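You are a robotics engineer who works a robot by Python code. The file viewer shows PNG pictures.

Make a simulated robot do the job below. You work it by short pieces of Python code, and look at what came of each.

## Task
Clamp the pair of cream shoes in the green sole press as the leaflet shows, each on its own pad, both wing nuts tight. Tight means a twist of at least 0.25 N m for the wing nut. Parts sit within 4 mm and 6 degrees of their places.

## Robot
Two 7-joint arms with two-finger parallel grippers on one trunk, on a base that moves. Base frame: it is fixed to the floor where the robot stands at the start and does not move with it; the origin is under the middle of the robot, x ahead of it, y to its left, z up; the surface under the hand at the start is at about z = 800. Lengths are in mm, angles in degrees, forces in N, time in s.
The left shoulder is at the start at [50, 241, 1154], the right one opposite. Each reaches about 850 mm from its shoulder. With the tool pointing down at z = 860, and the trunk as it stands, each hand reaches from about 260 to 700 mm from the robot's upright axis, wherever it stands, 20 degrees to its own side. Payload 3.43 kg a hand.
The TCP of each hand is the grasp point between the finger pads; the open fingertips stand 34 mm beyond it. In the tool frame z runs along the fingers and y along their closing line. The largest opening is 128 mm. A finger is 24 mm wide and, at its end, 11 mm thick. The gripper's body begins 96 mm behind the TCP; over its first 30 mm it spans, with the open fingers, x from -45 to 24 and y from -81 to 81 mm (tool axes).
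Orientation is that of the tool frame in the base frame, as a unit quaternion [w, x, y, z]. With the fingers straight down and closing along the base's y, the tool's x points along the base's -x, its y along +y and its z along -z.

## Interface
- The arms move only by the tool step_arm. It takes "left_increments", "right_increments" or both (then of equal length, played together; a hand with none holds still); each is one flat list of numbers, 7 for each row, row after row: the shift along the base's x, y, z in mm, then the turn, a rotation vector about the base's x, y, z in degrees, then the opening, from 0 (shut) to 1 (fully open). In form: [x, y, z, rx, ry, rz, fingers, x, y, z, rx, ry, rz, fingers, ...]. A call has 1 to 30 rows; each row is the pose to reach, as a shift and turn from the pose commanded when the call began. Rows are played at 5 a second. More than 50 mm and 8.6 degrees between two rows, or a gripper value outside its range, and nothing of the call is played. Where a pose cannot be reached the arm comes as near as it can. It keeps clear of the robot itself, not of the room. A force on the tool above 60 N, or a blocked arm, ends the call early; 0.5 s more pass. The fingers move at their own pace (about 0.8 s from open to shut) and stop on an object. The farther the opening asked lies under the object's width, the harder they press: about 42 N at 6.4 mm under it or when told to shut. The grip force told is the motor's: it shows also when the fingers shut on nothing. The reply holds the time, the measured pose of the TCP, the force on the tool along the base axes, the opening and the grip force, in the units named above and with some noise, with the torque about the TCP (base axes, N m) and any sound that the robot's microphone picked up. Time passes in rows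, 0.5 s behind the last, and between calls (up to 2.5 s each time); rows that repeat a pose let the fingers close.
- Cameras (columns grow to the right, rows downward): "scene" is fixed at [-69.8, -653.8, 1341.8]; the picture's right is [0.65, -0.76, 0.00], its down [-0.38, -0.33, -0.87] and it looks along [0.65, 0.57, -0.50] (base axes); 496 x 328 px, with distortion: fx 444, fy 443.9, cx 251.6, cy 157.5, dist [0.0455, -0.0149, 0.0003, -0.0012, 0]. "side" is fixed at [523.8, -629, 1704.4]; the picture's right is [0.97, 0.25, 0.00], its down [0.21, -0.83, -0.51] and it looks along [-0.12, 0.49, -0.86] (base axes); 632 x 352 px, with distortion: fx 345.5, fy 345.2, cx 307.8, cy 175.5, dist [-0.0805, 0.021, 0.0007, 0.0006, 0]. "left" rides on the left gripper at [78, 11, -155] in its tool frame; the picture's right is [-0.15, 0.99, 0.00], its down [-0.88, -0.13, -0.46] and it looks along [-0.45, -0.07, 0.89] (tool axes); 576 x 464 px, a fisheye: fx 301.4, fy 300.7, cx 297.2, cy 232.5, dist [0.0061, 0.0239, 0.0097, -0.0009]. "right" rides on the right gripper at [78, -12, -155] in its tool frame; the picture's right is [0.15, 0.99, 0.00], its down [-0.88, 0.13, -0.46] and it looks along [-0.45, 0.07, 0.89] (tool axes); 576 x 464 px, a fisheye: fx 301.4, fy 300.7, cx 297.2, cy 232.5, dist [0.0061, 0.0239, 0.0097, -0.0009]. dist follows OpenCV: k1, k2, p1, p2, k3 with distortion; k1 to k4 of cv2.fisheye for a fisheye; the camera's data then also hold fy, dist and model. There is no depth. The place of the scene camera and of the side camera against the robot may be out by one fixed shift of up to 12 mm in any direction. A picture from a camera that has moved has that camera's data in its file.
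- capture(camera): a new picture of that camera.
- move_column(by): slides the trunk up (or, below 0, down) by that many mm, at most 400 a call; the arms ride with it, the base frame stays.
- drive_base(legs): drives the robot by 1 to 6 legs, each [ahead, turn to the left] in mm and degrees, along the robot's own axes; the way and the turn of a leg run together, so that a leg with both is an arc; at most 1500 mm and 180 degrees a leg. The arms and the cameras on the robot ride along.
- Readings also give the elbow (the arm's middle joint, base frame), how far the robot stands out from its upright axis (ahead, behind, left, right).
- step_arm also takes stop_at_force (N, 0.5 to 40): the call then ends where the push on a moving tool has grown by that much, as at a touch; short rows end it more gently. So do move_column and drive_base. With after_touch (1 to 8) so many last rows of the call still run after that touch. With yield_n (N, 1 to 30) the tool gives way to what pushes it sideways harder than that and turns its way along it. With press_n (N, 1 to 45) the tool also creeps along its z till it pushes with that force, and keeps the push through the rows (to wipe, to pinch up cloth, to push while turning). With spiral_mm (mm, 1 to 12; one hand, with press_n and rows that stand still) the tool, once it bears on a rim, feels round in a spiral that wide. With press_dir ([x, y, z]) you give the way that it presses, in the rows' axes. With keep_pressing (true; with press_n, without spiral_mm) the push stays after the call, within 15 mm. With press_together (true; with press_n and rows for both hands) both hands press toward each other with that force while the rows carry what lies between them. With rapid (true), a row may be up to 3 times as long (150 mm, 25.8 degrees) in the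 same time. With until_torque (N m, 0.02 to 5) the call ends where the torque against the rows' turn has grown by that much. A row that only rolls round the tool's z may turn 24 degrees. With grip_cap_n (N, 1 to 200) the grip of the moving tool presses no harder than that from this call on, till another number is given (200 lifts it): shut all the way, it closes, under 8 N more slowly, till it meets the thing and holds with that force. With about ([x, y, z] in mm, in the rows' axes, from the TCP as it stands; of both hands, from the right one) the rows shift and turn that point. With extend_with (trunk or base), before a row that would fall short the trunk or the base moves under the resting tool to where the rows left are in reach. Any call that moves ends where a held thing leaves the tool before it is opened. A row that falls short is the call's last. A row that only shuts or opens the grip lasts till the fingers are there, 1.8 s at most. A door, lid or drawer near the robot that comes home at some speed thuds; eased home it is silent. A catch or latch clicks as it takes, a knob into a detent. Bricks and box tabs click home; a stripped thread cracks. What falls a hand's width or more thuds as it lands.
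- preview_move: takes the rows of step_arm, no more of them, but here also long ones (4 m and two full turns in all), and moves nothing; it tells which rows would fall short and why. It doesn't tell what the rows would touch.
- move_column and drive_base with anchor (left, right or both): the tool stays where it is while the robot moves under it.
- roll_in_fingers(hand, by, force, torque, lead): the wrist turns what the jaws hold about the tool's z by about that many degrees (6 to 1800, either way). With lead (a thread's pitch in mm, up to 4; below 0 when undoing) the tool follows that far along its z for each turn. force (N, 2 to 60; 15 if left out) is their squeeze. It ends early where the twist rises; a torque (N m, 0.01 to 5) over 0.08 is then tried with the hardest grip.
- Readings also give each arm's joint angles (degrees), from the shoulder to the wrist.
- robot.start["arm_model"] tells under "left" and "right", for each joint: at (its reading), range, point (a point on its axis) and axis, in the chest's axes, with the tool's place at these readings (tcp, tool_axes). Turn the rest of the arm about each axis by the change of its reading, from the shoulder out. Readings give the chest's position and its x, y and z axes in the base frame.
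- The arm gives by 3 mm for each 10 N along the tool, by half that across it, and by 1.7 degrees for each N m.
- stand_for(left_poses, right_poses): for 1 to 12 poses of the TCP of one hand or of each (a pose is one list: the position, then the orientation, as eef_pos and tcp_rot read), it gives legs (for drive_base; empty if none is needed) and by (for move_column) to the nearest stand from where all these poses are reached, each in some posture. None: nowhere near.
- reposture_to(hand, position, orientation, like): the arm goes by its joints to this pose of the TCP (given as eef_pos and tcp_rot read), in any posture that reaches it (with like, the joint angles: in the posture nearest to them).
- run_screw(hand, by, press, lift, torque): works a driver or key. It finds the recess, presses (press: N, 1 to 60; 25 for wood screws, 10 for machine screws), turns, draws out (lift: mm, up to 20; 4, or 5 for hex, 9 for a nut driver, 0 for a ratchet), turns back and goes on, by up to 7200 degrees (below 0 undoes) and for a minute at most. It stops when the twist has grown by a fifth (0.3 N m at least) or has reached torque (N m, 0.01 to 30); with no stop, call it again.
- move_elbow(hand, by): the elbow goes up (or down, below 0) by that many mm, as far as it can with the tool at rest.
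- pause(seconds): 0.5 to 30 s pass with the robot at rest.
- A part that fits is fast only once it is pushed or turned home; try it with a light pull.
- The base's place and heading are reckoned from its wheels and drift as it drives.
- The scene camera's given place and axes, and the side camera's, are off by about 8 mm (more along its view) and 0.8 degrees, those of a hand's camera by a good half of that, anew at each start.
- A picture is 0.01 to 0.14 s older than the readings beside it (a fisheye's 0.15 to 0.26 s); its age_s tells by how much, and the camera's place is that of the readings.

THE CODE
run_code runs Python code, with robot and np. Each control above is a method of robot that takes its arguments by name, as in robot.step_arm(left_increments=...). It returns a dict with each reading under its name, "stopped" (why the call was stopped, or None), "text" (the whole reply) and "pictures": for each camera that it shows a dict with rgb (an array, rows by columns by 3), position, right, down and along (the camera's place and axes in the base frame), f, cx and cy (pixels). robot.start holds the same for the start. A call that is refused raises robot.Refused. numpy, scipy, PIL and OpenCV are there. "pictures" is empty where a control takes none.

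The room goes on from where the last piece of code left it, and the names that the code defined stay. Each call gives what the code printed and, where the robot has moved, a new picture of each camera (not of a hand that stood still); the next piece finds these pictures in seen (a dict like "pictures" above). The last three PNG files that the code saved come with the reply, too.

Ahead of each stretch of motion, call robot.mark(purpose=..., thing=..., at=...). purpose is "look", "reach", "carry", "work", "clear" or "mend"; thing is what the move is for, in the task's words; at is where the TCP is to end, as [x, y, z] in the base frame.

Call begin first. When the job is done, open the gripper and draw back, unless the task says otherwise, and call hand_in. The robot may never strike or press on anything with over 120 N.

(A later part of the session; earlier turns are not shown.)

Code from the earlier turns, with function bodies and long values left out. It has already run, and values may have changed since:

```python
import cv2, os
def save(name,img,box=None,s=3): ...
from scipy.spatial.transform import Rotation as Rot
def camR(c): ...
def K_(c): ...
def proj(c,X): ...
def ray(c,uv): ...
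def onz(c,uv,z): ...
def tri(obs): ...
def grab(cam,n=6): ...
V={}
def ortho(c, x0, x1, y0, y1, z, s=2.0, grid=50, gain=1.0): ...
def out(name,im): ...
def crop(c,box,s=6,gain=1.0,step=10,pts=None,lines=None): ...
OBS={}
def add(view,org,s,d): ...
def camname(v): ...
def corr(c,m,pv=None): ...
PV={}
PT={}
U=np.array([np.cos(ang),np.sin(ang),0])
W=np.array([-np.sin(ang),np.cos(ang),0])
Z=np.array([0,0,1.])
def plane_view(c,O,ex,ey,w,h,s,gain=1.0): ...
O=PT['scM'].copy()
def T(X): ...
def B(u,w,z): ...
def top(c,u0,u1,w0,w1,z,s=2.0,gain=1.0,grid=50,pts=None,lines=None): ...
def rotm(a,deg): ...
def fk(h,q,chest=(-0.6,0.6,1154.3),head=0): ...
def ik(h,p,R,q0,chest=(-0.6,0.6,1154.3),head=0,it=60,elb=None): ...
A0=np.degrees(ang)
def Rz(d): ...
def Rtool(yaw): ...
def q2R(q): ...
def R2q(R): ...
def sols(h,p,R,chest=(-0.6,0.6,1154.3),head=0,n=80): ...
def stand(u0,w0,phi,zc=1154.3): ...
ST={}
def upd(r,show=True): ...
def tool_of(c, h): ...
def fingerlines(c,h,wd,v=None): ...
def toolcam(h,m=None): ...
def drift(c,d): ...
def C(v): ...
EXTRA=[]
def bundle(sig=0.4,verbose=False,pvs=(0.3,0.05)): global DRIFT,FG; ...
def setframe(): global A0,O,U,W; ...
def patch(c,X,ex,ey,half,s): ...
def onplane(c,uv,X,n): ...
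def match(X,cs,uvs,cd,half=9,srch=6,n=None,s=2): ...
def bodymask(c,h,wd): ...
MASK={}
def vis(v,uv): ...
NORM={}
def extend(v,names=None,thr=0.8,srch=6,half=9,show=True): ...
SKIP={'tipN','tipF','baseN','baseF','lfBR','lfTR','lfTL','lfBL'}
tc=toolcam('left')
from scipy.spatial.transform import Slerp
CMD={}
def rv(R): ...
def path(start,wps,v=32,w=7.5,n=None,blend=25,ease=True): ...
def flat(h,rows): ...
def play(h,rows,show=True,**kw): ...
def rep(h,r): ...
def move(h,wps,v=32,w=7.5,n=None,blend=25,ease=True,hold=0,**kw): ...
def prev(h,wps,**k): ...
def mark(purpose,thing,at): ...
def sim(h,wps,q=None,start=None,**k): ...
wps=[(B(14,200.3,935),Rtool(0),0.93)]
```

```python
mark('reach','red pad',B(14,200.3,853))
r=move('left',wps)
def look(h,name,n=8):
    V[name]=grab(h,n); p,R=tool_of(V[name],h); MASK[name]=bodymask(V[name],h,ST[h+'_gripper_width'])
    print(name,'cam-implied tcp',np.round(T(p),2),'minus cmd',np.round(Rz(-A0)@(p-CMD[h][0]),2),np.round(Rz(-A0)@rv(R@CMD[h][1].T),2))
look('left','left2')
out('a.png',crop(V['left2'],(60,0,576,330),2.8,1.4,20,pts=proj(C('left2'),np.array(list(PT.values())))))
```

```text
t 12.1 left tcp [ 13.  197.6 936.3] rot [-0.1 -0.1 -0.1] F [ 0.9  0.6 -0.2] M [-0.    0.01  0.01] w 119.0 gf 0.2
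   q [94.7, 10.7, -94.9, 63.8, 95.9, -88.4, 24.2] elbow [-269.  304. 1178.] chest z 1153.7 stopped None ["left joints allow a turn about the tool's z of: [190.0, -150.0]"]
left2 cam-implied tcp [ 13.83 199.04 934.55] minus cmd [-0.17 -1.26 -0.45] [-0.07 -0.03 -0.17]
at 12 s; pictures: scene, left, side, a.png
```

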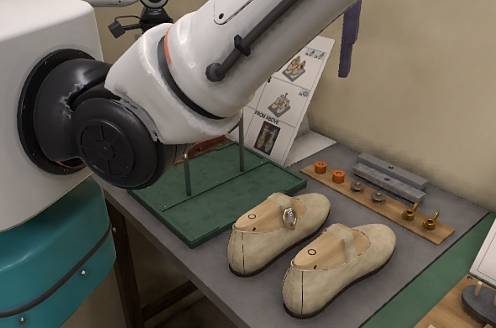

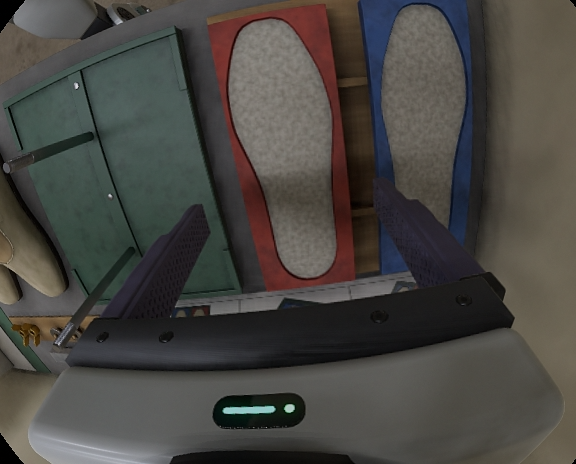

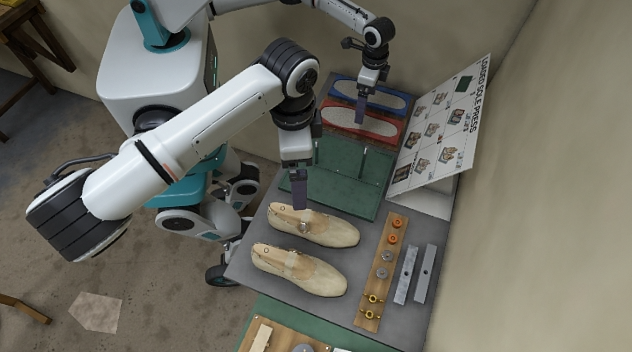

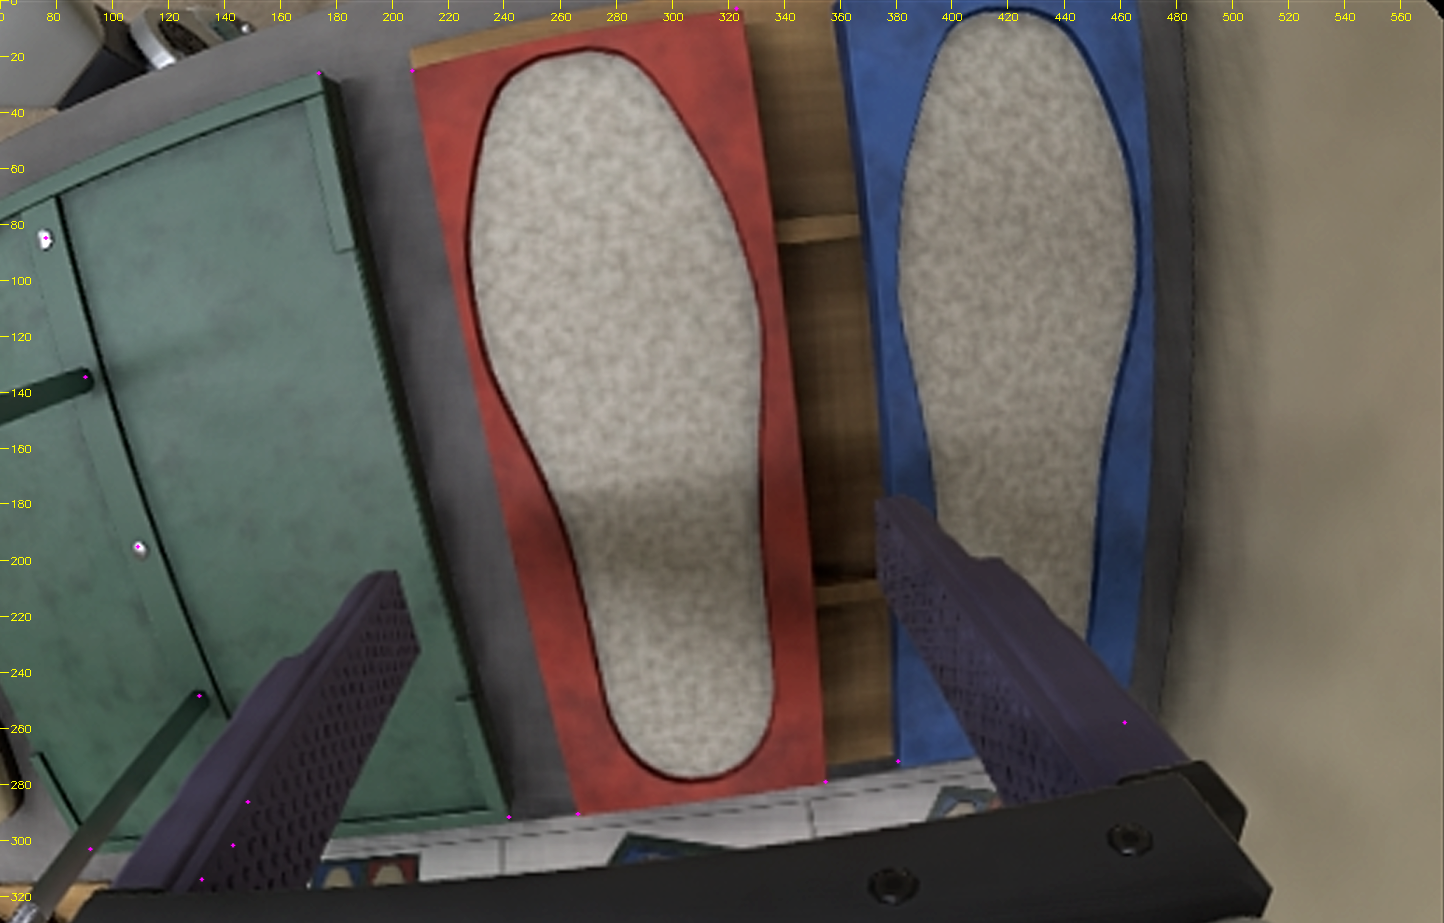

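```python
def seed(prefix,v,pts,n=None):
    c=C(v)
    for i,p in enumerate(pts):
        k=f'{prefix}{i}'; X=B(*p); uv=proj(c,X)[0]
        if vis(v,uv) and 8<uv[0]<568 and 8<uv[1]<456:
            OBS[k]={v:tuple(uv)}; PT[k]=X
            if n is not None: NORM[k]=n
    return [k for k in OBS if k.startswith(prefix)]
OBS.get('bNR',{}).pop('left1',None)
extend('left2',thr=0.85,srch=4,half=7)
ks=seed('fr','left2',[(u,w,823) for u in(-110,-80,-50,-20,10,40,70,105) for w in(188,212)])
ks+=seed('fb','left2',[(u,w,823) for u in(-110,-80,-50,-20,10,40) for w in(318,340)])
for v in ['left0','left1']: extend(v,ks,thr=0.55,srch=4,half=11)
bundle()
for k in ks:
    if len(OBS[k])>1: print(k,np.round(T(PT[k]),1),len(OBS[k]))
out('a.png',top(C('left2'),-165,165,130,430,828,4,1.5))
out('b.png',crop(V['left2'],(0,10,260,360),4,2.0,20))
```

```text
left2 3 {'scN': [-0.1, -0.9], 'scM': [0.9, -0.2], 'pNL': [0.6, -0.1]}
left0 20 {'fr0': [-0.3, -0.1], 'fr1': [-0.3, -0.4], 'fr2': [-0.6, -0.3], 'fr3': [-0.7, -0.3], 'fr4': [-0.8, -0.2], 'fr5': [-0.9, -0.4], 'fr6': [-1.4, -0.3], 'fr7': [-1.0, -0.4], 'fr10': [-0.9, -0.3], 'fr12': [-1.8, 0.0], 'fr13': [-1.5, -0.5], 'fr14': [-2.0, -0.0], 'fr15': [-2.0, -0.2], 'fb0': [-1.1, -1.5], 'fb1': [-0.4, -1.4], 'fb2': [-0.9, -1.0], 'fb3': [-0.9, -1.3], 'fb5': [-1.0, -1.3], 'fb6': [-1.3, -1.0], 'fb7': [-1.3, -1.1]}
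left1 15 {'fr0': [0.4, -0.3], 'fr1': [0.3, -0.7], 'fr2': [0.2, -0.5], 'fr3': [0.3, -0.6], 'fr4': [0.3, -0.6], 'fr5': [0.2, -0.6], 'fr6': [0.4, -0.4], 'fr7': [-0.2, -0.6], 'fr10': [0.1, -0.7], 'fr12': [0.1, -0.8], 'fr13': [0.1, -0.9], 'fr14': [0.3, -0.9], 'fr15': [0.1, -1.0], 'fb0': [0.3, -0.7], 'fb1': [0.4, -0.7]}
cost 77.4 dof 264 FG [64.8 11.5 33.8] drift [-2.75 -1.68  0.22] [0.52 0.7  0.06]
scene [-5.61  9.85 20.71  0.11 -0.38  0.71] [1.67 2.32 1.99 0.16 0.12 0.13]
side [ 2.79 -3.01  2.15  0.3  -0.35  0.47] [3.25 2.81 2.4  0.17 0.19 0.14]
left [ 4.58  1.38 -4.44 -0.39  0.55  0.45] [0.52 0.58 1.89 0.12 0.11 0.1 ]
right [ 3.08 -0.43  6.93  0.47 -0.16 -0.47] [0.53 0.61 1.72 0.13 0.12 0.1 ]
frame [468.95 -72.15   0.  ] -7.958
lfBR [159.9 -32.4 803.5] [1.3 0.9 2.2] 3 {'scene0': [-1.2, 0.6], 'left0': [-0.2, 1.3]}
pNR [-144.8 -118.6  814.7] [1.  0.7 1.8] 5 {'right0': [-0.6, 1.0]}
rFR [140.2 151.7 829.2] [1.4 1.  2.5] 3 {'side0': [-0.5, 1.2]}
fr0 [-110.1  187.4  825.3] 3
fr1 [-110.2  211.   824.6] 3
fr2 [-80.6 187.3 824.4] 3
fr3 [-80.6 211.1 824.5] 3
fr4 [-50.8 187.3 824.6] 3
fr5 [-50.8 211.1 824.4] 3
fr6 [-21.2 187.3 824.3] 3
fr7 [-21.  211.1 823.9] 3
fr10 [ 38.9 187.2 823.8] 3
fr12 [ 67.7 187.3 825.4] 3
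fr13 [ 68.6 211.1 823.7] 3
fr14 [102.6 187.3 825.1] 3
fr15 [102.6 211.1 825.1] 3
fb0 [-110.8  317.1  821.6] 3
fb1 [-110.2  337.5  825.1] 3
fb2 [-80.6 316.4 823.9] 2
fb3 [-80.6 338.2 824. ] 2
fb5 [-50.8 338.3 823.9] 2
fb6 [-20.9 316.7 823.4] 2
fb7 [-20.7 339.2 822. ] 2
at 12 s; pictures: a.png, b.png
```

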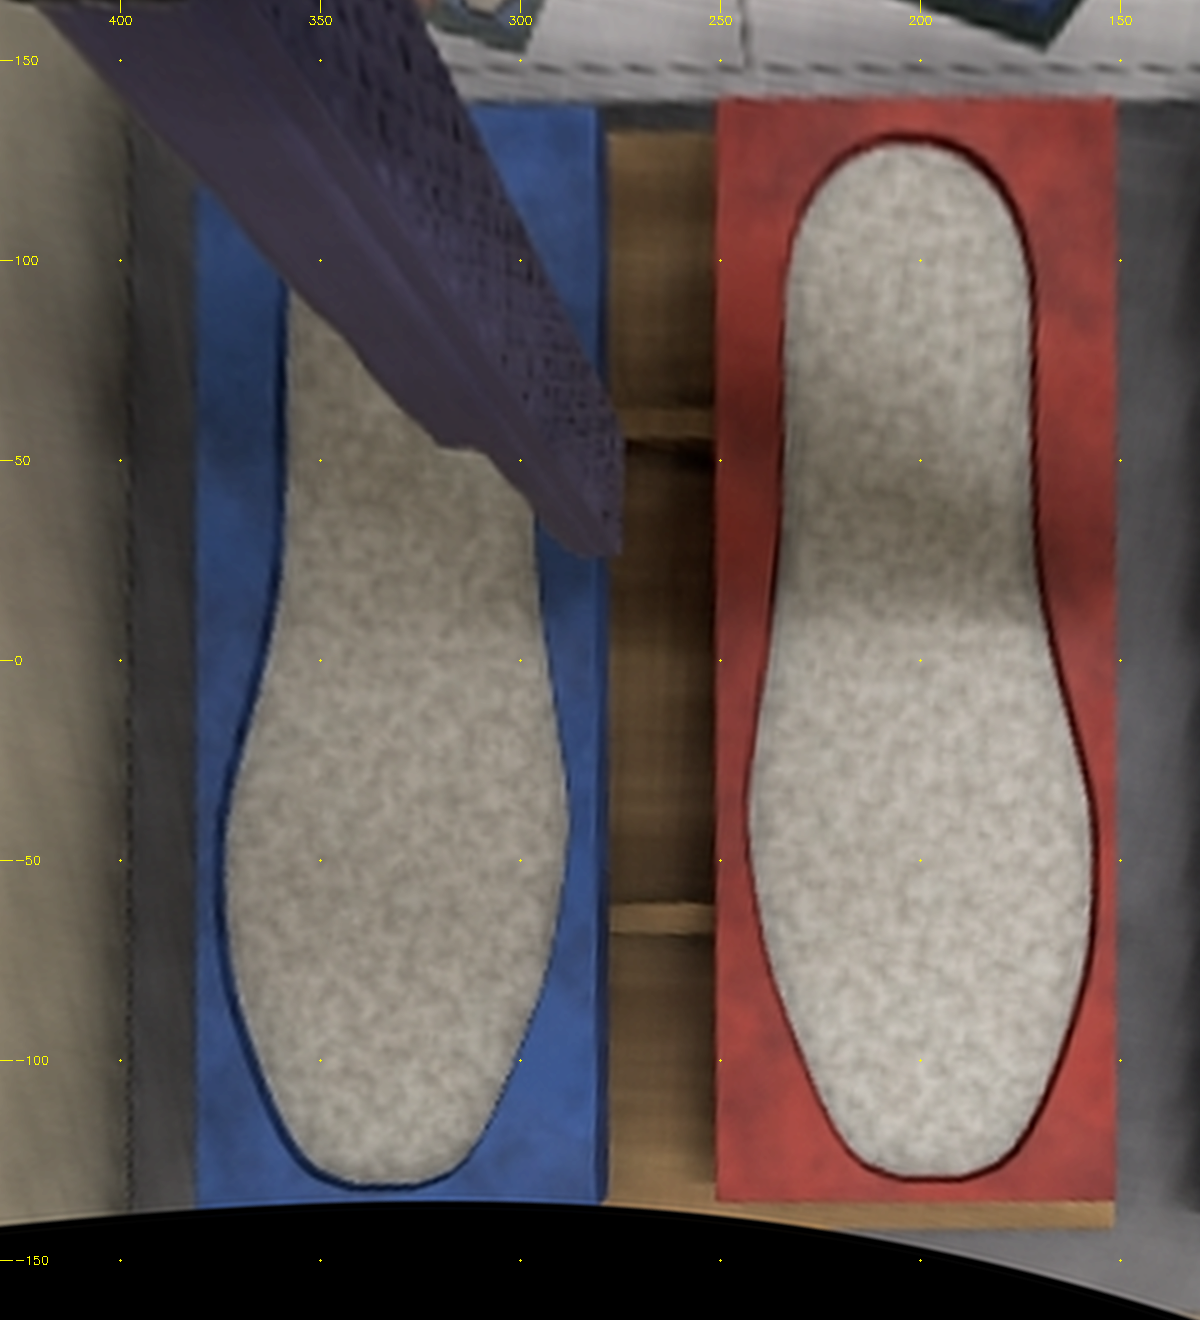

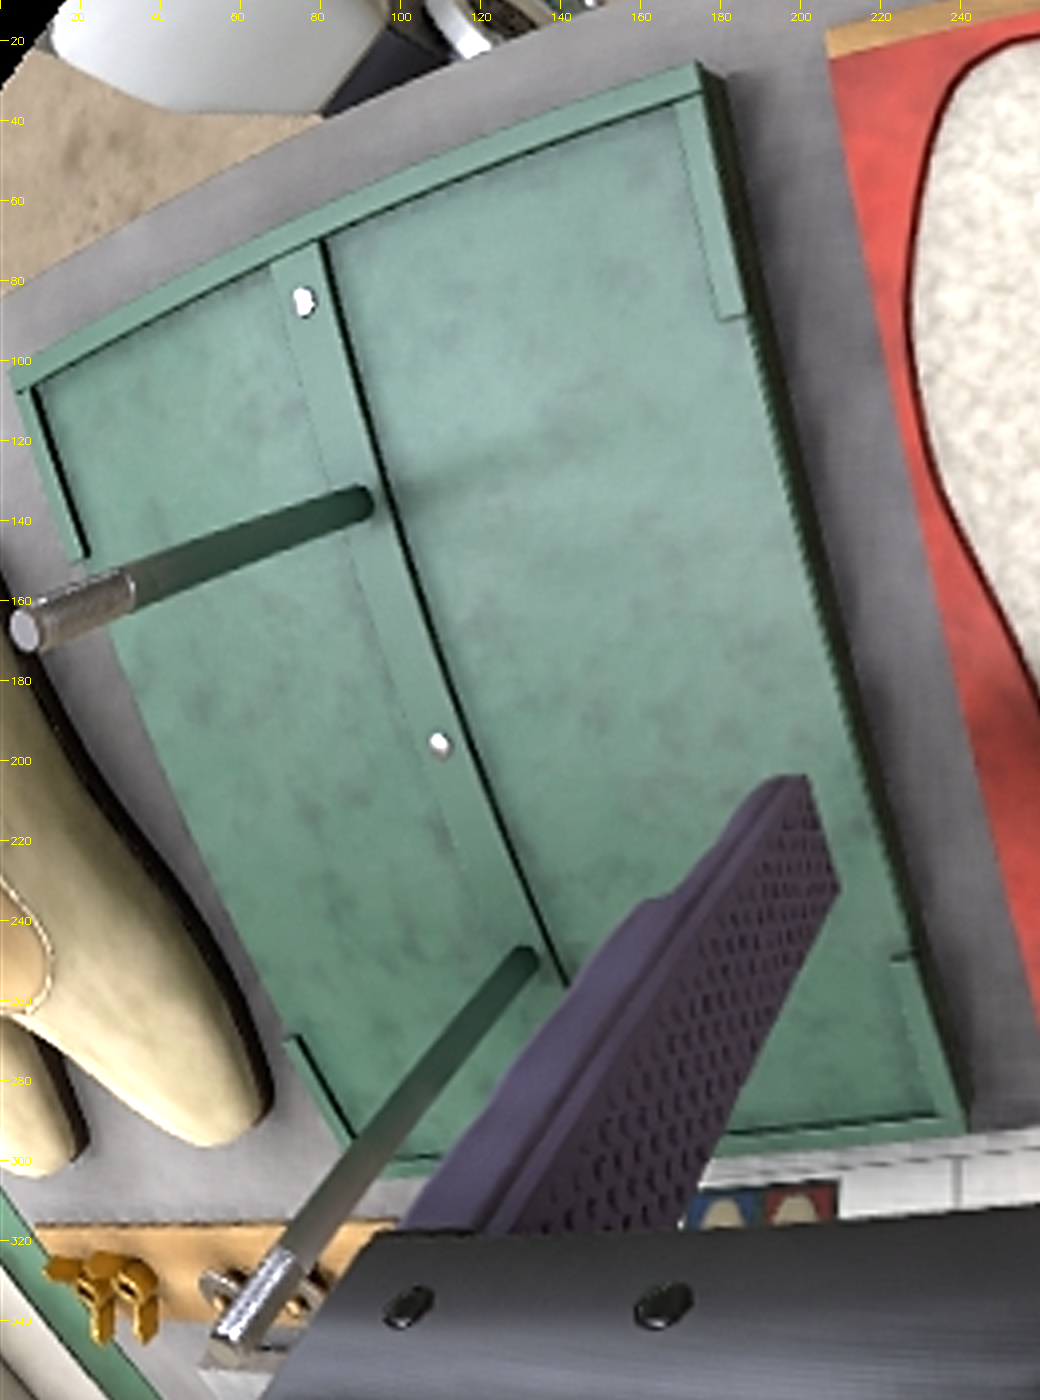

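```python
add('left2',(0,10),4,dict(tipN=(25,629),pNL=(697,61),pFL=(966,1131)))
for k,(u,w) in dict(rNR=(-135.2,151.3),rNL=(-135.0,251.0),rFR=(140.8,151.1),rFL=(140.8,250.8)).items():
    OBS[k]['left2']=tuple(proj(C('left2'),B(u,w,828))[0])
bundle(pvs=(0.4,0.06))
print({k:np.round(v,2) for k,v in PV.items()})
for k in ['rNR','rNL','rFR','rFL','tipN','tipF','pNL','pFL','scM']: print(k,np.round(T(PT[k]),1))
def truetool(v):
    h=camname(v); c=C(v); tcm=toolcam(h); R=camR(c).T@camR(tcm); return np.array(c['position'])-R@np.array(tcm['position']),R
print(T(truetool('left2')[0]),T(CMD['left'][0]))
```

```text
cost 79.8 dof 276 FG [64.8 11.5 33.8] drift [-2.75 -1.65  0.21] [0.61 0.79 0.06]
scene [-5.34  9.52 20.69  0.09 -0.41  0.71] [1.72 2.3  2.   0.15 0.12 0.14]
side [ 3.21 -3.02  2.32  0.31 -0.39  0.46] [3.26 2.83 2.4  0.17 0.19 0.14]
left [ 4.58  1.56 -4.45 -0.33  0.56  0.44] [0.53 0.6  1.89 0.13 0.12 0.1 ]
right [ 3.01 -0.37  6.76  0.49 -0.14 -0.48] [0.55 0.62 1.74 0.14 0.12 0.11]
frame [468.74 -72.18   0.  ] -7.963
lfBR [159.7 -32.4 803.6] [1.3 0.9 2.2] 3 {'scene0': [-1.2, 0.6], 'left0': [-0.2, 1.3]}
pNR [-144.8 -118.7  815. ] [1.  0.7 1.8] 5 {'right0': [-0.6, 1.0]}
rFR [139.9 151.6 829.2] [1.2 0.7 2.1] 4 {'side0': [-0.6, 1.2]}
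{'left0': array([-0.15, -0.1 , -0.1 ,  0.01, -0.01,  0.01]), 'right0': array([ 0.07, -0.  ,  0.33, -0.  ,  0.02,  0.01]), 'left1': array([ 0.16,  0.41, -0.34, -0.04, -0.  ,  0.02]), 'right1': array([ 0.01, -0.05, -0.19,  0.02, -0.02, -0.03]), 'left2': array([-0.15, -0.15,  0.31,  0.01,  0.  , -0.03])}
rNR [-134.9  151.3  827.7]
rNL [-135.1  250.9  827.9]
rFR [139.9 151.6 829.2]
rFL [139.3 250.8 830. ]
tipN [-68.6   0.6 932.8]
tipF [ 69.2   0.5 974.4]
pNL [-145.4  119.1  818.1]
pFL [145.2 119.6 819.8]
scM [ -0.1  -0.  818.8]
[ 12.81768202 198.23176829 934.19327602] [ 13.0344575  199.63486855 935.        ]
at 12 s; pictures: none, as the robot has not moved
```

```python
def level(D):
    r=[]
    for g,s in [(['rNR','rNL','rFR','rFL','bNR','bNL','bFR','bFL'],0.5),(['pNL','pNR','pFL','pFR'],0.6),(['scN','scM','scF'],0.3),(['ring1','ring2'],0.4),(['or1','or2'],0.4),(['wa1','wa2'],0.4),(['nu1','nu2'],0.4),(['bh1','bh2'],0.3),(['stNL','stNR','stFL','stFR'],0.5),([k for k in D if k[:2] in('fr','fb')],0.25)]:
        z=np.array([D[k][2] for k in g if k in D]); r+=list((z-z.mean())/s)
    for a in 'NF': r+=list((D['tip'+a][:2]-D['base'+a][:2])/0.4)
    return r
EXTRA[:]=[level]
bundle(pvs=(0.4,0.06))
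for k in ['rNR','rNL','rFR','rFL','tipN','tipF','pNL','pFL','scM','fr4','stNL','tNR','bh1']: print(k,np.round(T(PT[k]),1))
pt,Rt=truetool('left2'); print(T(pt),T(CMD['left'][0]),rv(Rt@CMD['left'][1].T))
```

```text
cost 90.4 dof 329 FG [64.5 11.5 33.8] drift [-2.61 -1.37  0.21] [0.6  0.77 0.06]
scene [-6.1   6.94 21.64 -0.1  -0.33  0.62] [1.7  1.95 1.96 0.11 0.12 0.1 ]
side [ 3.81 -5.2   3.29  0.14 -0.41  0.53] [3.12 2.68 2.35 0.15 0.18 0.12]
left [ 4.99  1.53 -3.37 -0.32  0.44  0.36] [0.47 0.54 1.82 0.1  0.1  0.09]
right [ 3.44 -0.38  7.43  0.49 -0.25 -0.5 ] [0.49 0.57 1.72 0.12 0.11 0.1 ]
frame [469.15 -72.7    0.  ] -7.987
lfBR [159.6 -32.4 803.1] [1.3 0.9 2.1] 3 {'scene0': [-1.2, 0.6], 'left0': [-0.2, 1.3]}
pNR [-144.7 -118.5  816.1] [1.  0.7 1.8] 5 {'right0': [-0.4, 1.2]}
rFR [140.3 151.7 827.3] [1.1 0.7 1.8] 4 {'side0': [-0.5, 1.4]}
rNR [-134.9  151.2  827. ]
rNL [-135.2  250.8  827. ]
rFR [140.3 151.7 827.3]
rFL [140.  251.2 827.4]
tipN [-68.7   0.8 932.2]
tipF [ 68.9   0.8 974. ]
pNL [-145.4  119.   817. ]
pFL [145.9 119.6 817.3]
scM [  0.   -0.  817.9]
fr4 [-50.8 187.3 822.9]
stNL [182.  -64.6 801.7]
tNR [-172.2 -407.   796.9]
bh1 [ 268.4 -229.1  819.7]
[ 12.31535896 198.57503514 933.98020748] [ 12.47912426 200.09746557 935.        ] [-0.09087694 -0.00160568 -0.129324  ]
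at 12 s; pictures: none, as the robot has not moved
```

```python
def sync(h,v):
    p,R=truetool(v); CMD[h][0]=p; CMD[h][1]=R
sync('left','left2')
g=B(15,201.2,853.5)
rows=path(CMD['left'],[(g,Rtool(0),0.88)],v=24)
rows+=[(g,Rtool(0),0.0)]
r=play('left',rows)
look('left','left3')
out('a.png',crop(V['left3'],(80,0,560,330),3,1.6,20))
```

```text
t 14.6 left tcp [ 14.6 201.1 854.8] rot [-0.1  0.1  0.2] F [ 1.2 -1.4 -0.6] M [0.1  0.13 0.07] w 99.8 gf 41.9
   q [87.1, 9.5, -98.1, 60.8, 91.7, -81.0, 23.1] elbow [-266.  300. 1137.] chest z 1155.7 stopped None ["left joints allow a turn about the tool's z of: [190.0, -150.0]"]
left3 cam-implied tcp [ 15.69 201.46 855.12] minus cmd [0.69 0.26 1.62] [-0.06  0.07  0.3 ]
at 15 s; pictures: scene, left, side, a.png
```

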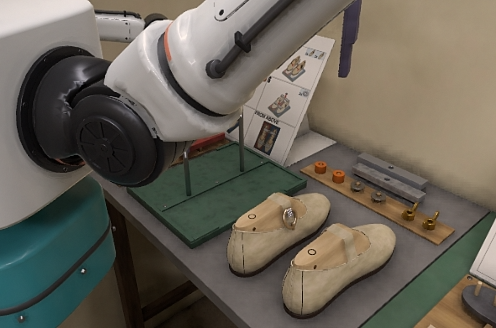

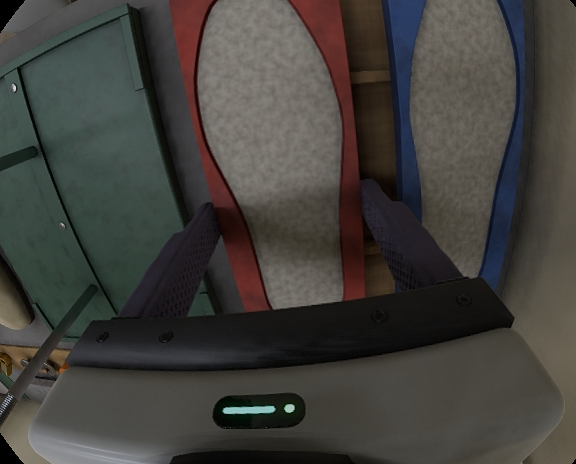

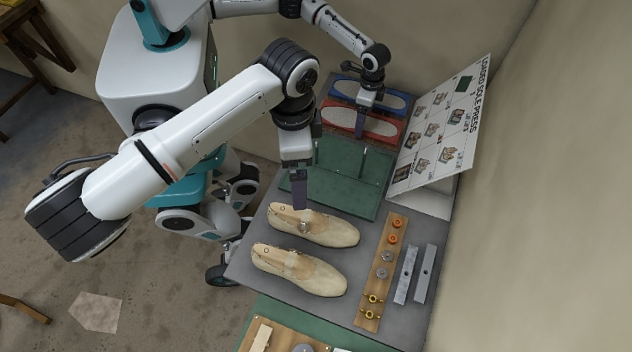

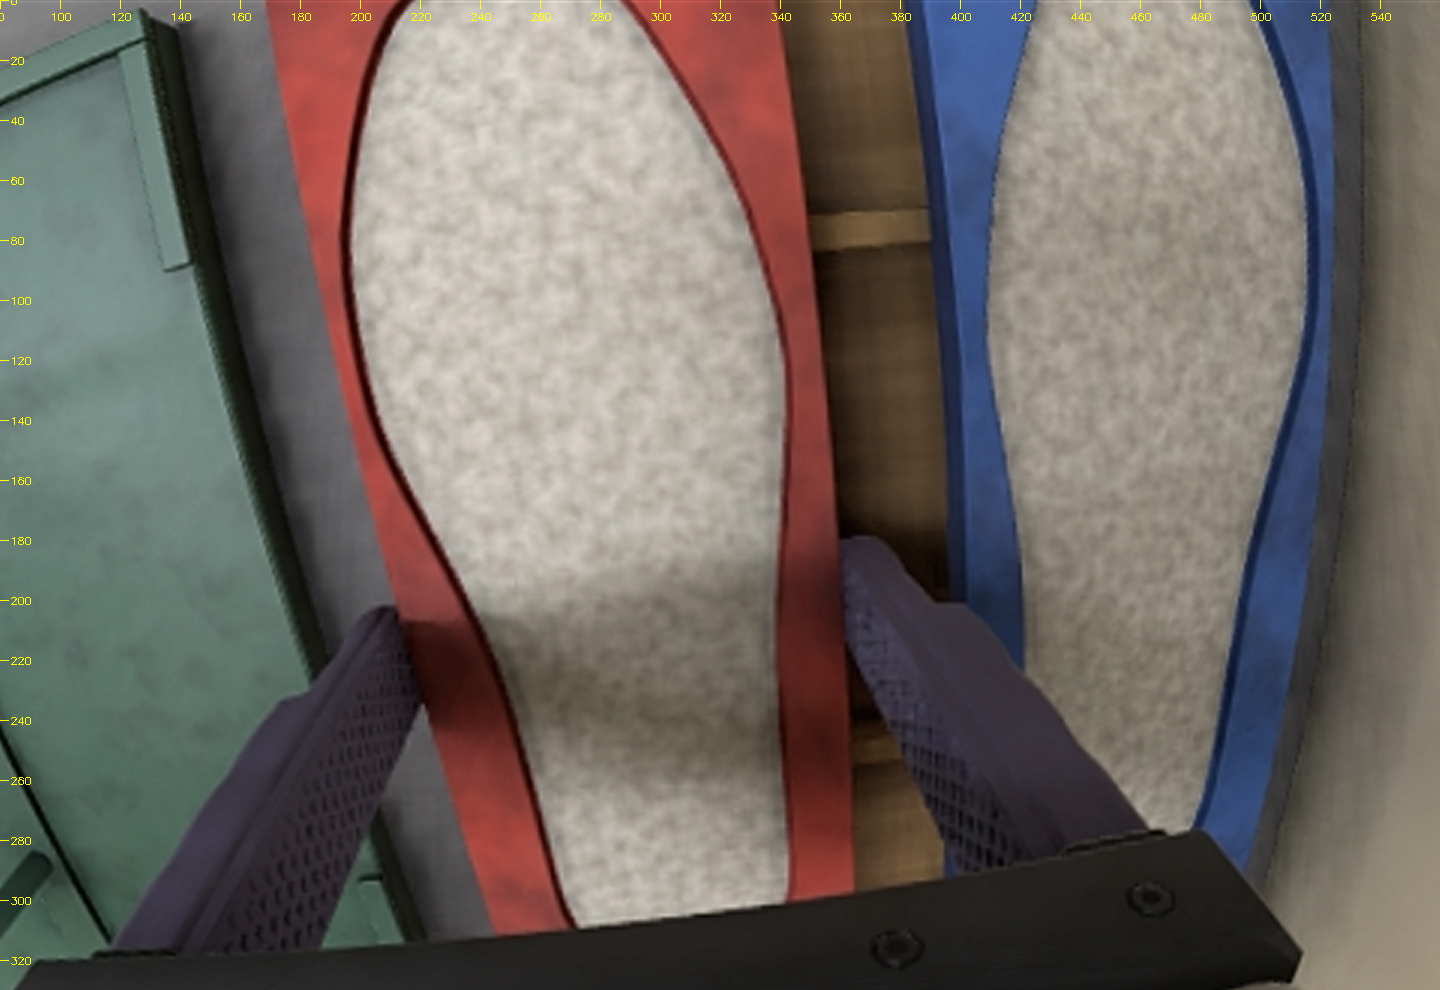

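```python
red=[k for k in OBS if k.startswith('fr') or k in('rNR','rNL','rFR','rFL')]
SKIP|=set(red)
ks=seed('gp','left3',[(u,w,813) for u in(-120,-90,-60,-30,0,30) for w in(40,65,90)])
extend('left2',ks,thr=0.8,srch=3,half=12); extend('left1',ks,thr=0.75,srch=3,half=12)
extend('left3',thr=0.7,srch=4,half=8)
add('left3',(80,0),3,dict(pNL=(142,10)))
bundle(pvs=(0.4,0.06))
print([np.round(T(PT[k]),1) for k in ks if len(OBS[k])>1])
def track(names,sv,v,move=None,half=10,srch=5,thr=0.6):
    """pixel matches in view v of features seen in sv; move=(R,t) expected rigid motion"""
    cs=C(sv); cd=dict(C(v))
    if move is not None:
        Rm,tm=move; cd['position']=Rm.T@(np.array(cd['position'])-tm)
        for k in('right','down','along'): cd[k]=Rm.T@cd[k]
    res={}
    for k in names:
        if sv not in OBS[k] or not vis(v,proj(cd,PT[k])[0]): continue
        r=match(PT[k],cs,OBS[k][sv],cd,half,srch,NORM.get(k))
        if r is not None and r[1]>thr: res[k]=(r[0],np.round(r[3],2),round(float(r[1]),2))
    return res
res=track([k for k in red if k[0]=='f'],'left2','left3'); print({k:v[1:] for k,v in res.items()})
print(T(truetool('left3')[0]),PV['left3'])
out('a.png',top(C('left3'),-150,150,0,400,827,3.5,1.6))
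```

```text
left2 9 {'gp2': [-0.9, 0.8], 'gp6': [-0.4, 1.4], 'gp9': [-0.5, 1.0], 'gp10': [-0.8, 0.9], 'gp11': [-0.9, 1.3], 'gp12': [-0.4, 1.1], 'gp13': [-0.6, 0.9], 'gp14': [-0.5, 0.8], 'gp15': [-0.6, 0.7]}
left1 2 {'gp9': [-0.4, 0.4], 'gp15': [-0.6, 0.5]}
left3 10 {'scM': [0.9, -0.9], 'fb2': [-0.0, -0.5], 'fb3': [-0.0, -0.4], 'fb4': [0.1, -0.5], 'fb5': [0.2, -0.4], 'fb6': [0.1, -0.3], 'fb7': [0.1, -0.2], 'fb8': [0.2, -0.6], 'fb9': [0.2, -0.5], 'fb11': [0.2, -0.4]}
cost 93.4 dof 364 FG [64.6 11.5 33.8] drift [-2.56 -1.48  0.23] [0.59 0.75 0.06]
scene [-6.39  6.72 21.77 -0.1  -0.3   0.61] [1.67 1.91 1.86 0.11 0.11 0.1 ]
side [ 3.6  -5.51  3.4   0.13 -0.4   0.54] [3.1  2.65 2.25 0.15 0.18 0.12]
left [ 5.1   1.44 -3.38 -0.34  0.41  0.37] [0.45 0.52 1.79 0.09 0.1  0.09]
right [ 3.51 -0.43  7.33  0.47 -0.26 -0.5 ] [0.48 0.57 1.69 0.11 0.1  0.1 ]
frame [469.27 -72.85   0.  ] -7.99
lfBR [159.5 -32.4 803.5] [1.2 0.9 2.1] 3 {'scene0': [-1.2, 0.6], 'left0': [-0.2, 1.3]}
pNR [-144.7 -118.4  816.4] [0.9 0.6 1.7] 5 {'right0': [-0.4, 1.2]}
rFR [140.2 151.6 827.6] [1.  0.6 1.8] 4 {'side0': [-0.5, 1.4]}
[array([-120.7,   90.4,  812.6]), array([-60.5,  43. , 815.9]), array([-30.7,  41.4, 814.1]), array([-30.9,  66.6, 814.6]), array([-31.2,  92.9, 817. ]), array([ -0.8,  41.6, 814.4]), array([ -1. ,  66.5, 814.5]), array([ -0.8,  91.1, 814.1]), array([ 28.9,  41.3, 814.1])]
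{'fr2': (array([-0.11,  0.4 ]), 0.99), 'fr3': (array([-0.07,  0.45]), 0.99), 'fr4': (array([-0.09,  0.38]), 0.97), 'fr5': (array([-0.05,  0.42]), 0.98), 'fr6': (array([-0.05,  0.33]), 0.98), 'fr7': (array([0.02, 0.34]), 0.98), 'fr8': (array([-0.1 ,  0.21]), 0.97), 'fr9': (array([-0.57,  0.21]), 0.93), 'fr10': (array([0.32, 0.14]), 0.89), 'fr11': (array([0.29, 0.22]), 0.8), 'fr12': (array([0.18, 0.16]), 0.95)}
[ 15.37104697 201.77606972 855.05470763] [ 0.16188029 -0.15029037 -0.03180193  0.01335786 -0.0008031   0.05322821]
at 15 s; pictures: a.png
```

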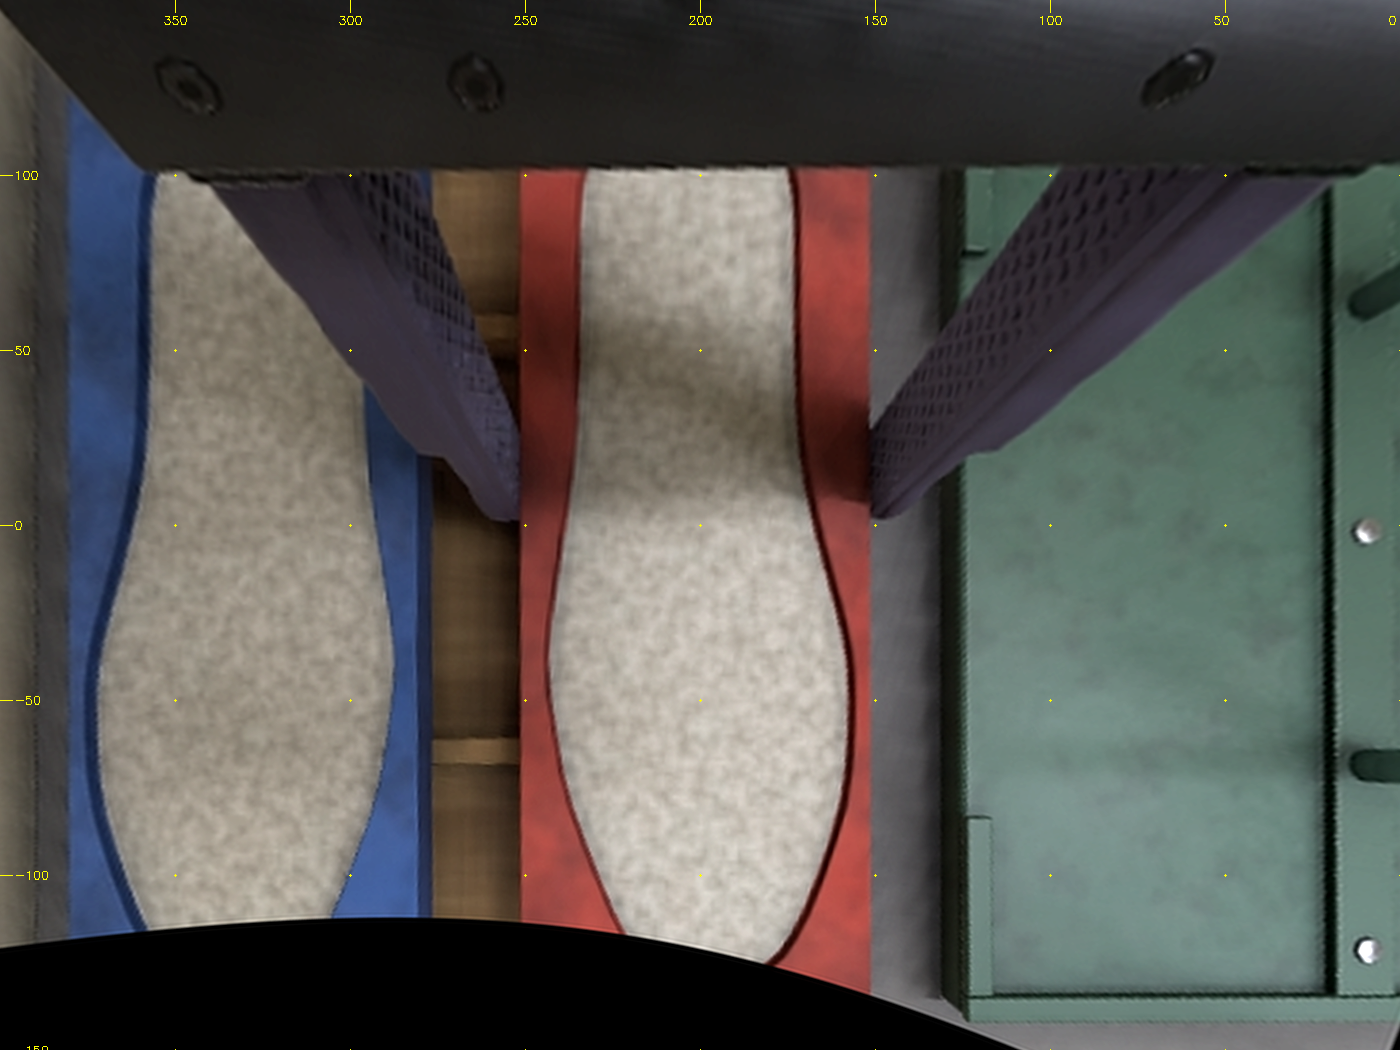

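```python
def edge(c,z,p0,p1,rng_=3.0,n=40,chan=None,sign=0):
    """subpixel edge near the segment p0-p1 (table frame) on level z: offsets (left of direction) at both ends"""
    p0=np.array(p0,float); p1=np.array(p1,float); d=(p1-p0)/np.linalg.norm(p1-p0); nn=np.array([-d[1],d[0]])
    t=np.linspace(0,1,n*4); o=np.arange(-rng_-1,rng_+1.01,0.1)
    Q=p0+t[:,None,None]*(p1-p0)+o[None,:,None]*nn
    X=O+Q[...,0:1]*U+Q[...,1:2]*W+z*Z
    uv=proj(c,X.reshape(-1,3)).astype(np.float32).reshape(len(t),len(o),2)
    im=cv2.remap(c['rgb'].astype(np.float32),uv[...,0],uv[...,1],cv2.INTER_CUBIC)
    im=im.reshape(8,-1,len(o),3).mean(1); tt=t.reshape(8,-1).mean(1)
    from scipy.ndimage import gaussian_filter1d
    g=gaussian_filter1d(im,4,axis=1,order=1)
    g=np.linalg.norm(g,axis=2) if chan is None else sign*(g@np.array(chan))
    j=g[:,10:-10].argmax(1)+10; off=o[j]
    A=np.polyfit(tt,off,1); res=off-np.polyval(A,tt)
    return np.round(p0+nn*np.polyval(A,0),2).tolist(),np.round(p1+nn*np.polyval(A,1),2).tolist(),round(float(res.std()),2)
c=C('left3'); zt=827.3
print('red L',edge(c,zt,(-110,251.3),(-5,251.3),chan=(1,-1,0),sign=-1),'R',edge(c,zt,(-110,151.5),(-5,151.5),chan=(1,-1,0),sign=1))
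c=C('left2')
print('red L',edge(c,zt,(-130,251.3),(135,251.3),chan=(1,-1,0),sign=-1),'R',edge(c,zt,(-130,151.5),(135,151.5),chan=(1,-1,0),sign=1))
print('red N',edge(c,zt,(-135,155),(-135,247),chan=(1,-1,0),sign=-1),'F',edge(c,zt,(140.5,155),(140.5,247),chan=(1,-1,0),sign=1))
for v in ['left0','left1','left2','left3']:
    c=C(v); print(v,'rim near outer',edge(c,817.3,(-145.5,15),(-145.5,110)),'far outer',edge(c,817.3,(146,85),(146,115),2),'rib',edge(c,817.3,(-130,9),(-85,9),2,chan=(1,1,1),sign=-1),edge(c,817.3,(-50,9),(50,9),2,chan=(1,1,1),sign=-1))
pt,Rt=truetool('left3')
padc=B(2.6,201.5,827.3); Rp=Rz(A0+0.05)
HOLD=(Rt.T@(padc-pt),Rt.T@Rp)
def tool_for(objp,objR):
    R=objR@HOLD[1].T; return objp-R@HOLD[0],R
sync('left','left3'); CMD['left'][2]=0
pp,Rr=tool_for(B(0.3,60.2,836),Rz(A0))
print(T(pp))
mark('carry','red pad',pp-Z*10.7)
r=move('left',[(pt+Z*24,None,0),(pp+Z*15,Rr,0),(pp,Rr,0)],v=24,blend=20)
look('left','left4')
out('a.png',top(C('left4'),-160,130,-40,150,817.3,4.5,1.8))
```

```text
red L ([-110.0, 251.32], [-5.0, 251.43], 0.03) R ([-110.0, 151.46], [-5.0, 151.72], 0.03)
red L ([-130.0, 250.82], [135.0, 251.38], 0.06) R ([-130.0, 151.01], [135.0, 151.49], 0.04)
red N ([-135.13, 155.0], [-135.42, 247.0], 0.05) F ([140.31, 155.0], [139.92, 247.0], 0.14)
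left0 rim near outer ([-144.77, 15.0], [-144.91, 110.0], 0.15) far outer ([147.39, 85.0], [146.13, 115.0], 0.54) rib ([-130.0, 7.69], [-85.0, 7.71], 0.4) ([-50.0, 7.87], [50.0, 8.53], 0.2)
left1 rim near outer ([-145.17, 15.0], [-145.5, 110.0], 0.18) far outer ([146.33, 85.0], [147.15, 115.0], 0.65) rib ([-130.0, 7.97], [-85.0, 7.78], 0.18) ([-50.0, 7.97], [50.0, 7.85], 0.13)
left2 rim near outer ([-145.35, 15.0], [-145.28, 110.0], 0.06) far outer ([148.01, 85.0], [147.91, 115.0], 0.06) rib ([-130.0, 8.1], [-85.0, 8.45], 0.05) ([-50.0, 8.49], [50.0, 8.91], 0.02)
left3 rim near outer ([-145.16, 15.0], [-146.76, 110.0], 0.28) far outer ([145.76, 85.0], [146.69, 115.0], 1.34) rib ([-130.0, 7.68], [-85.0, 8.12], 0.04) ([-50.0, 8.44], [50.0, 8.97], 0.04)
[ 13.07128303  60.46492477 863.75470763]
t 17.1 left tcp [ 12.6  61.5 863.8] rot [-0.1 -0.  -0. ] F [ 0.2  0.4 -2.9] M [-0.03 -0.06  0.04] w 99.8 gf 42.2
   q [88.1, -4.4, -97.8, 63.0, 91.7, -82.3, 38.8] elbow [-232.  233. 1137.] chest z 1152.1 stopped None ["left joints allow a turn about the tool's z of: [210.0, -130.0]"]
left4 cam-implied tcp [ 14.36  62.27 863.34] minus cmd [ 1.29  1.8  -0.41] [ 0.1  -0.12 -0.35]
at 17 s; pictures: scene, left, side, a.png
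```

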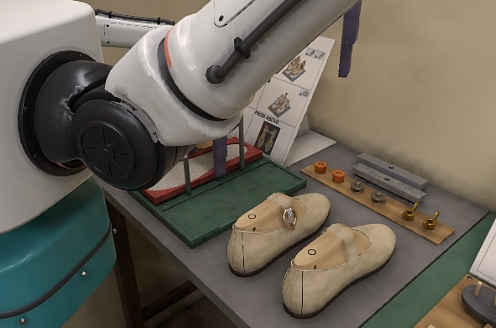

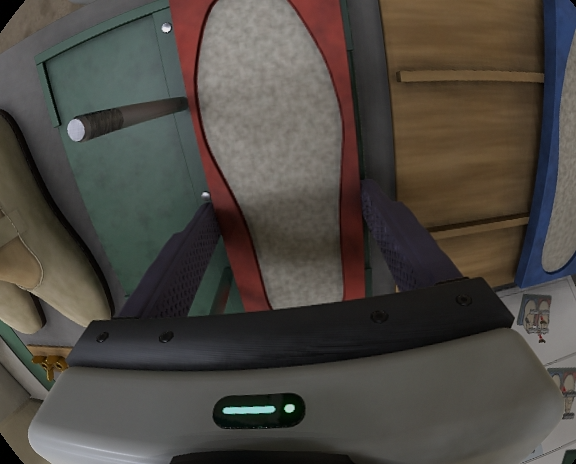

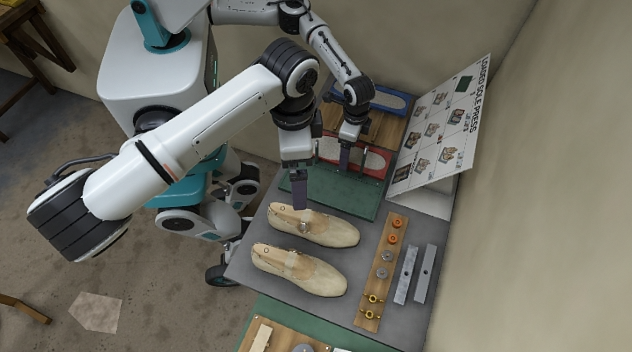

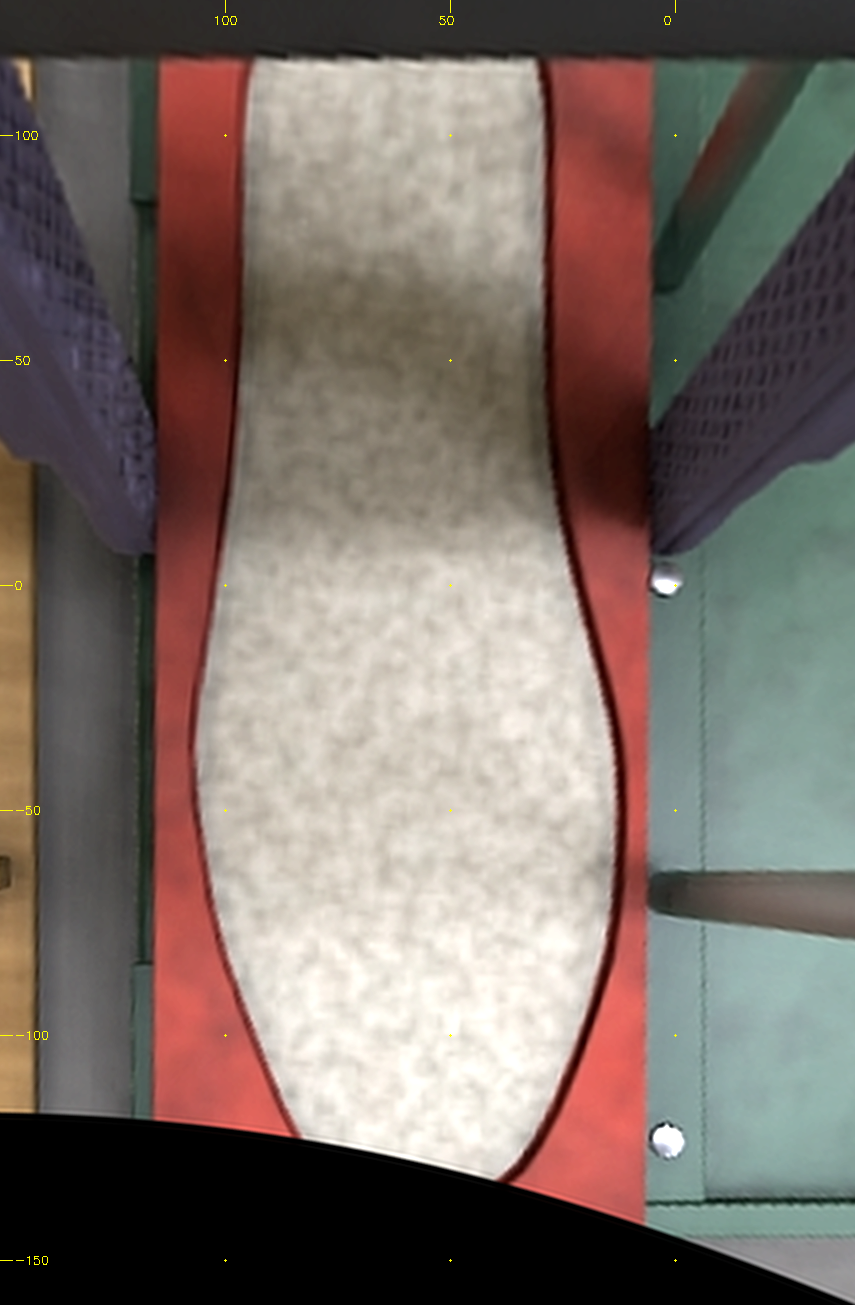

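```python
out('a.png',crop(V['left4'],(20,0,230,220),6,1.8,10))
out('b.png',crop(V['left3'],(0,0,210,240),5.5,1.8,10))
```

```text
at 17 s; pictures: a.png, b.png
```

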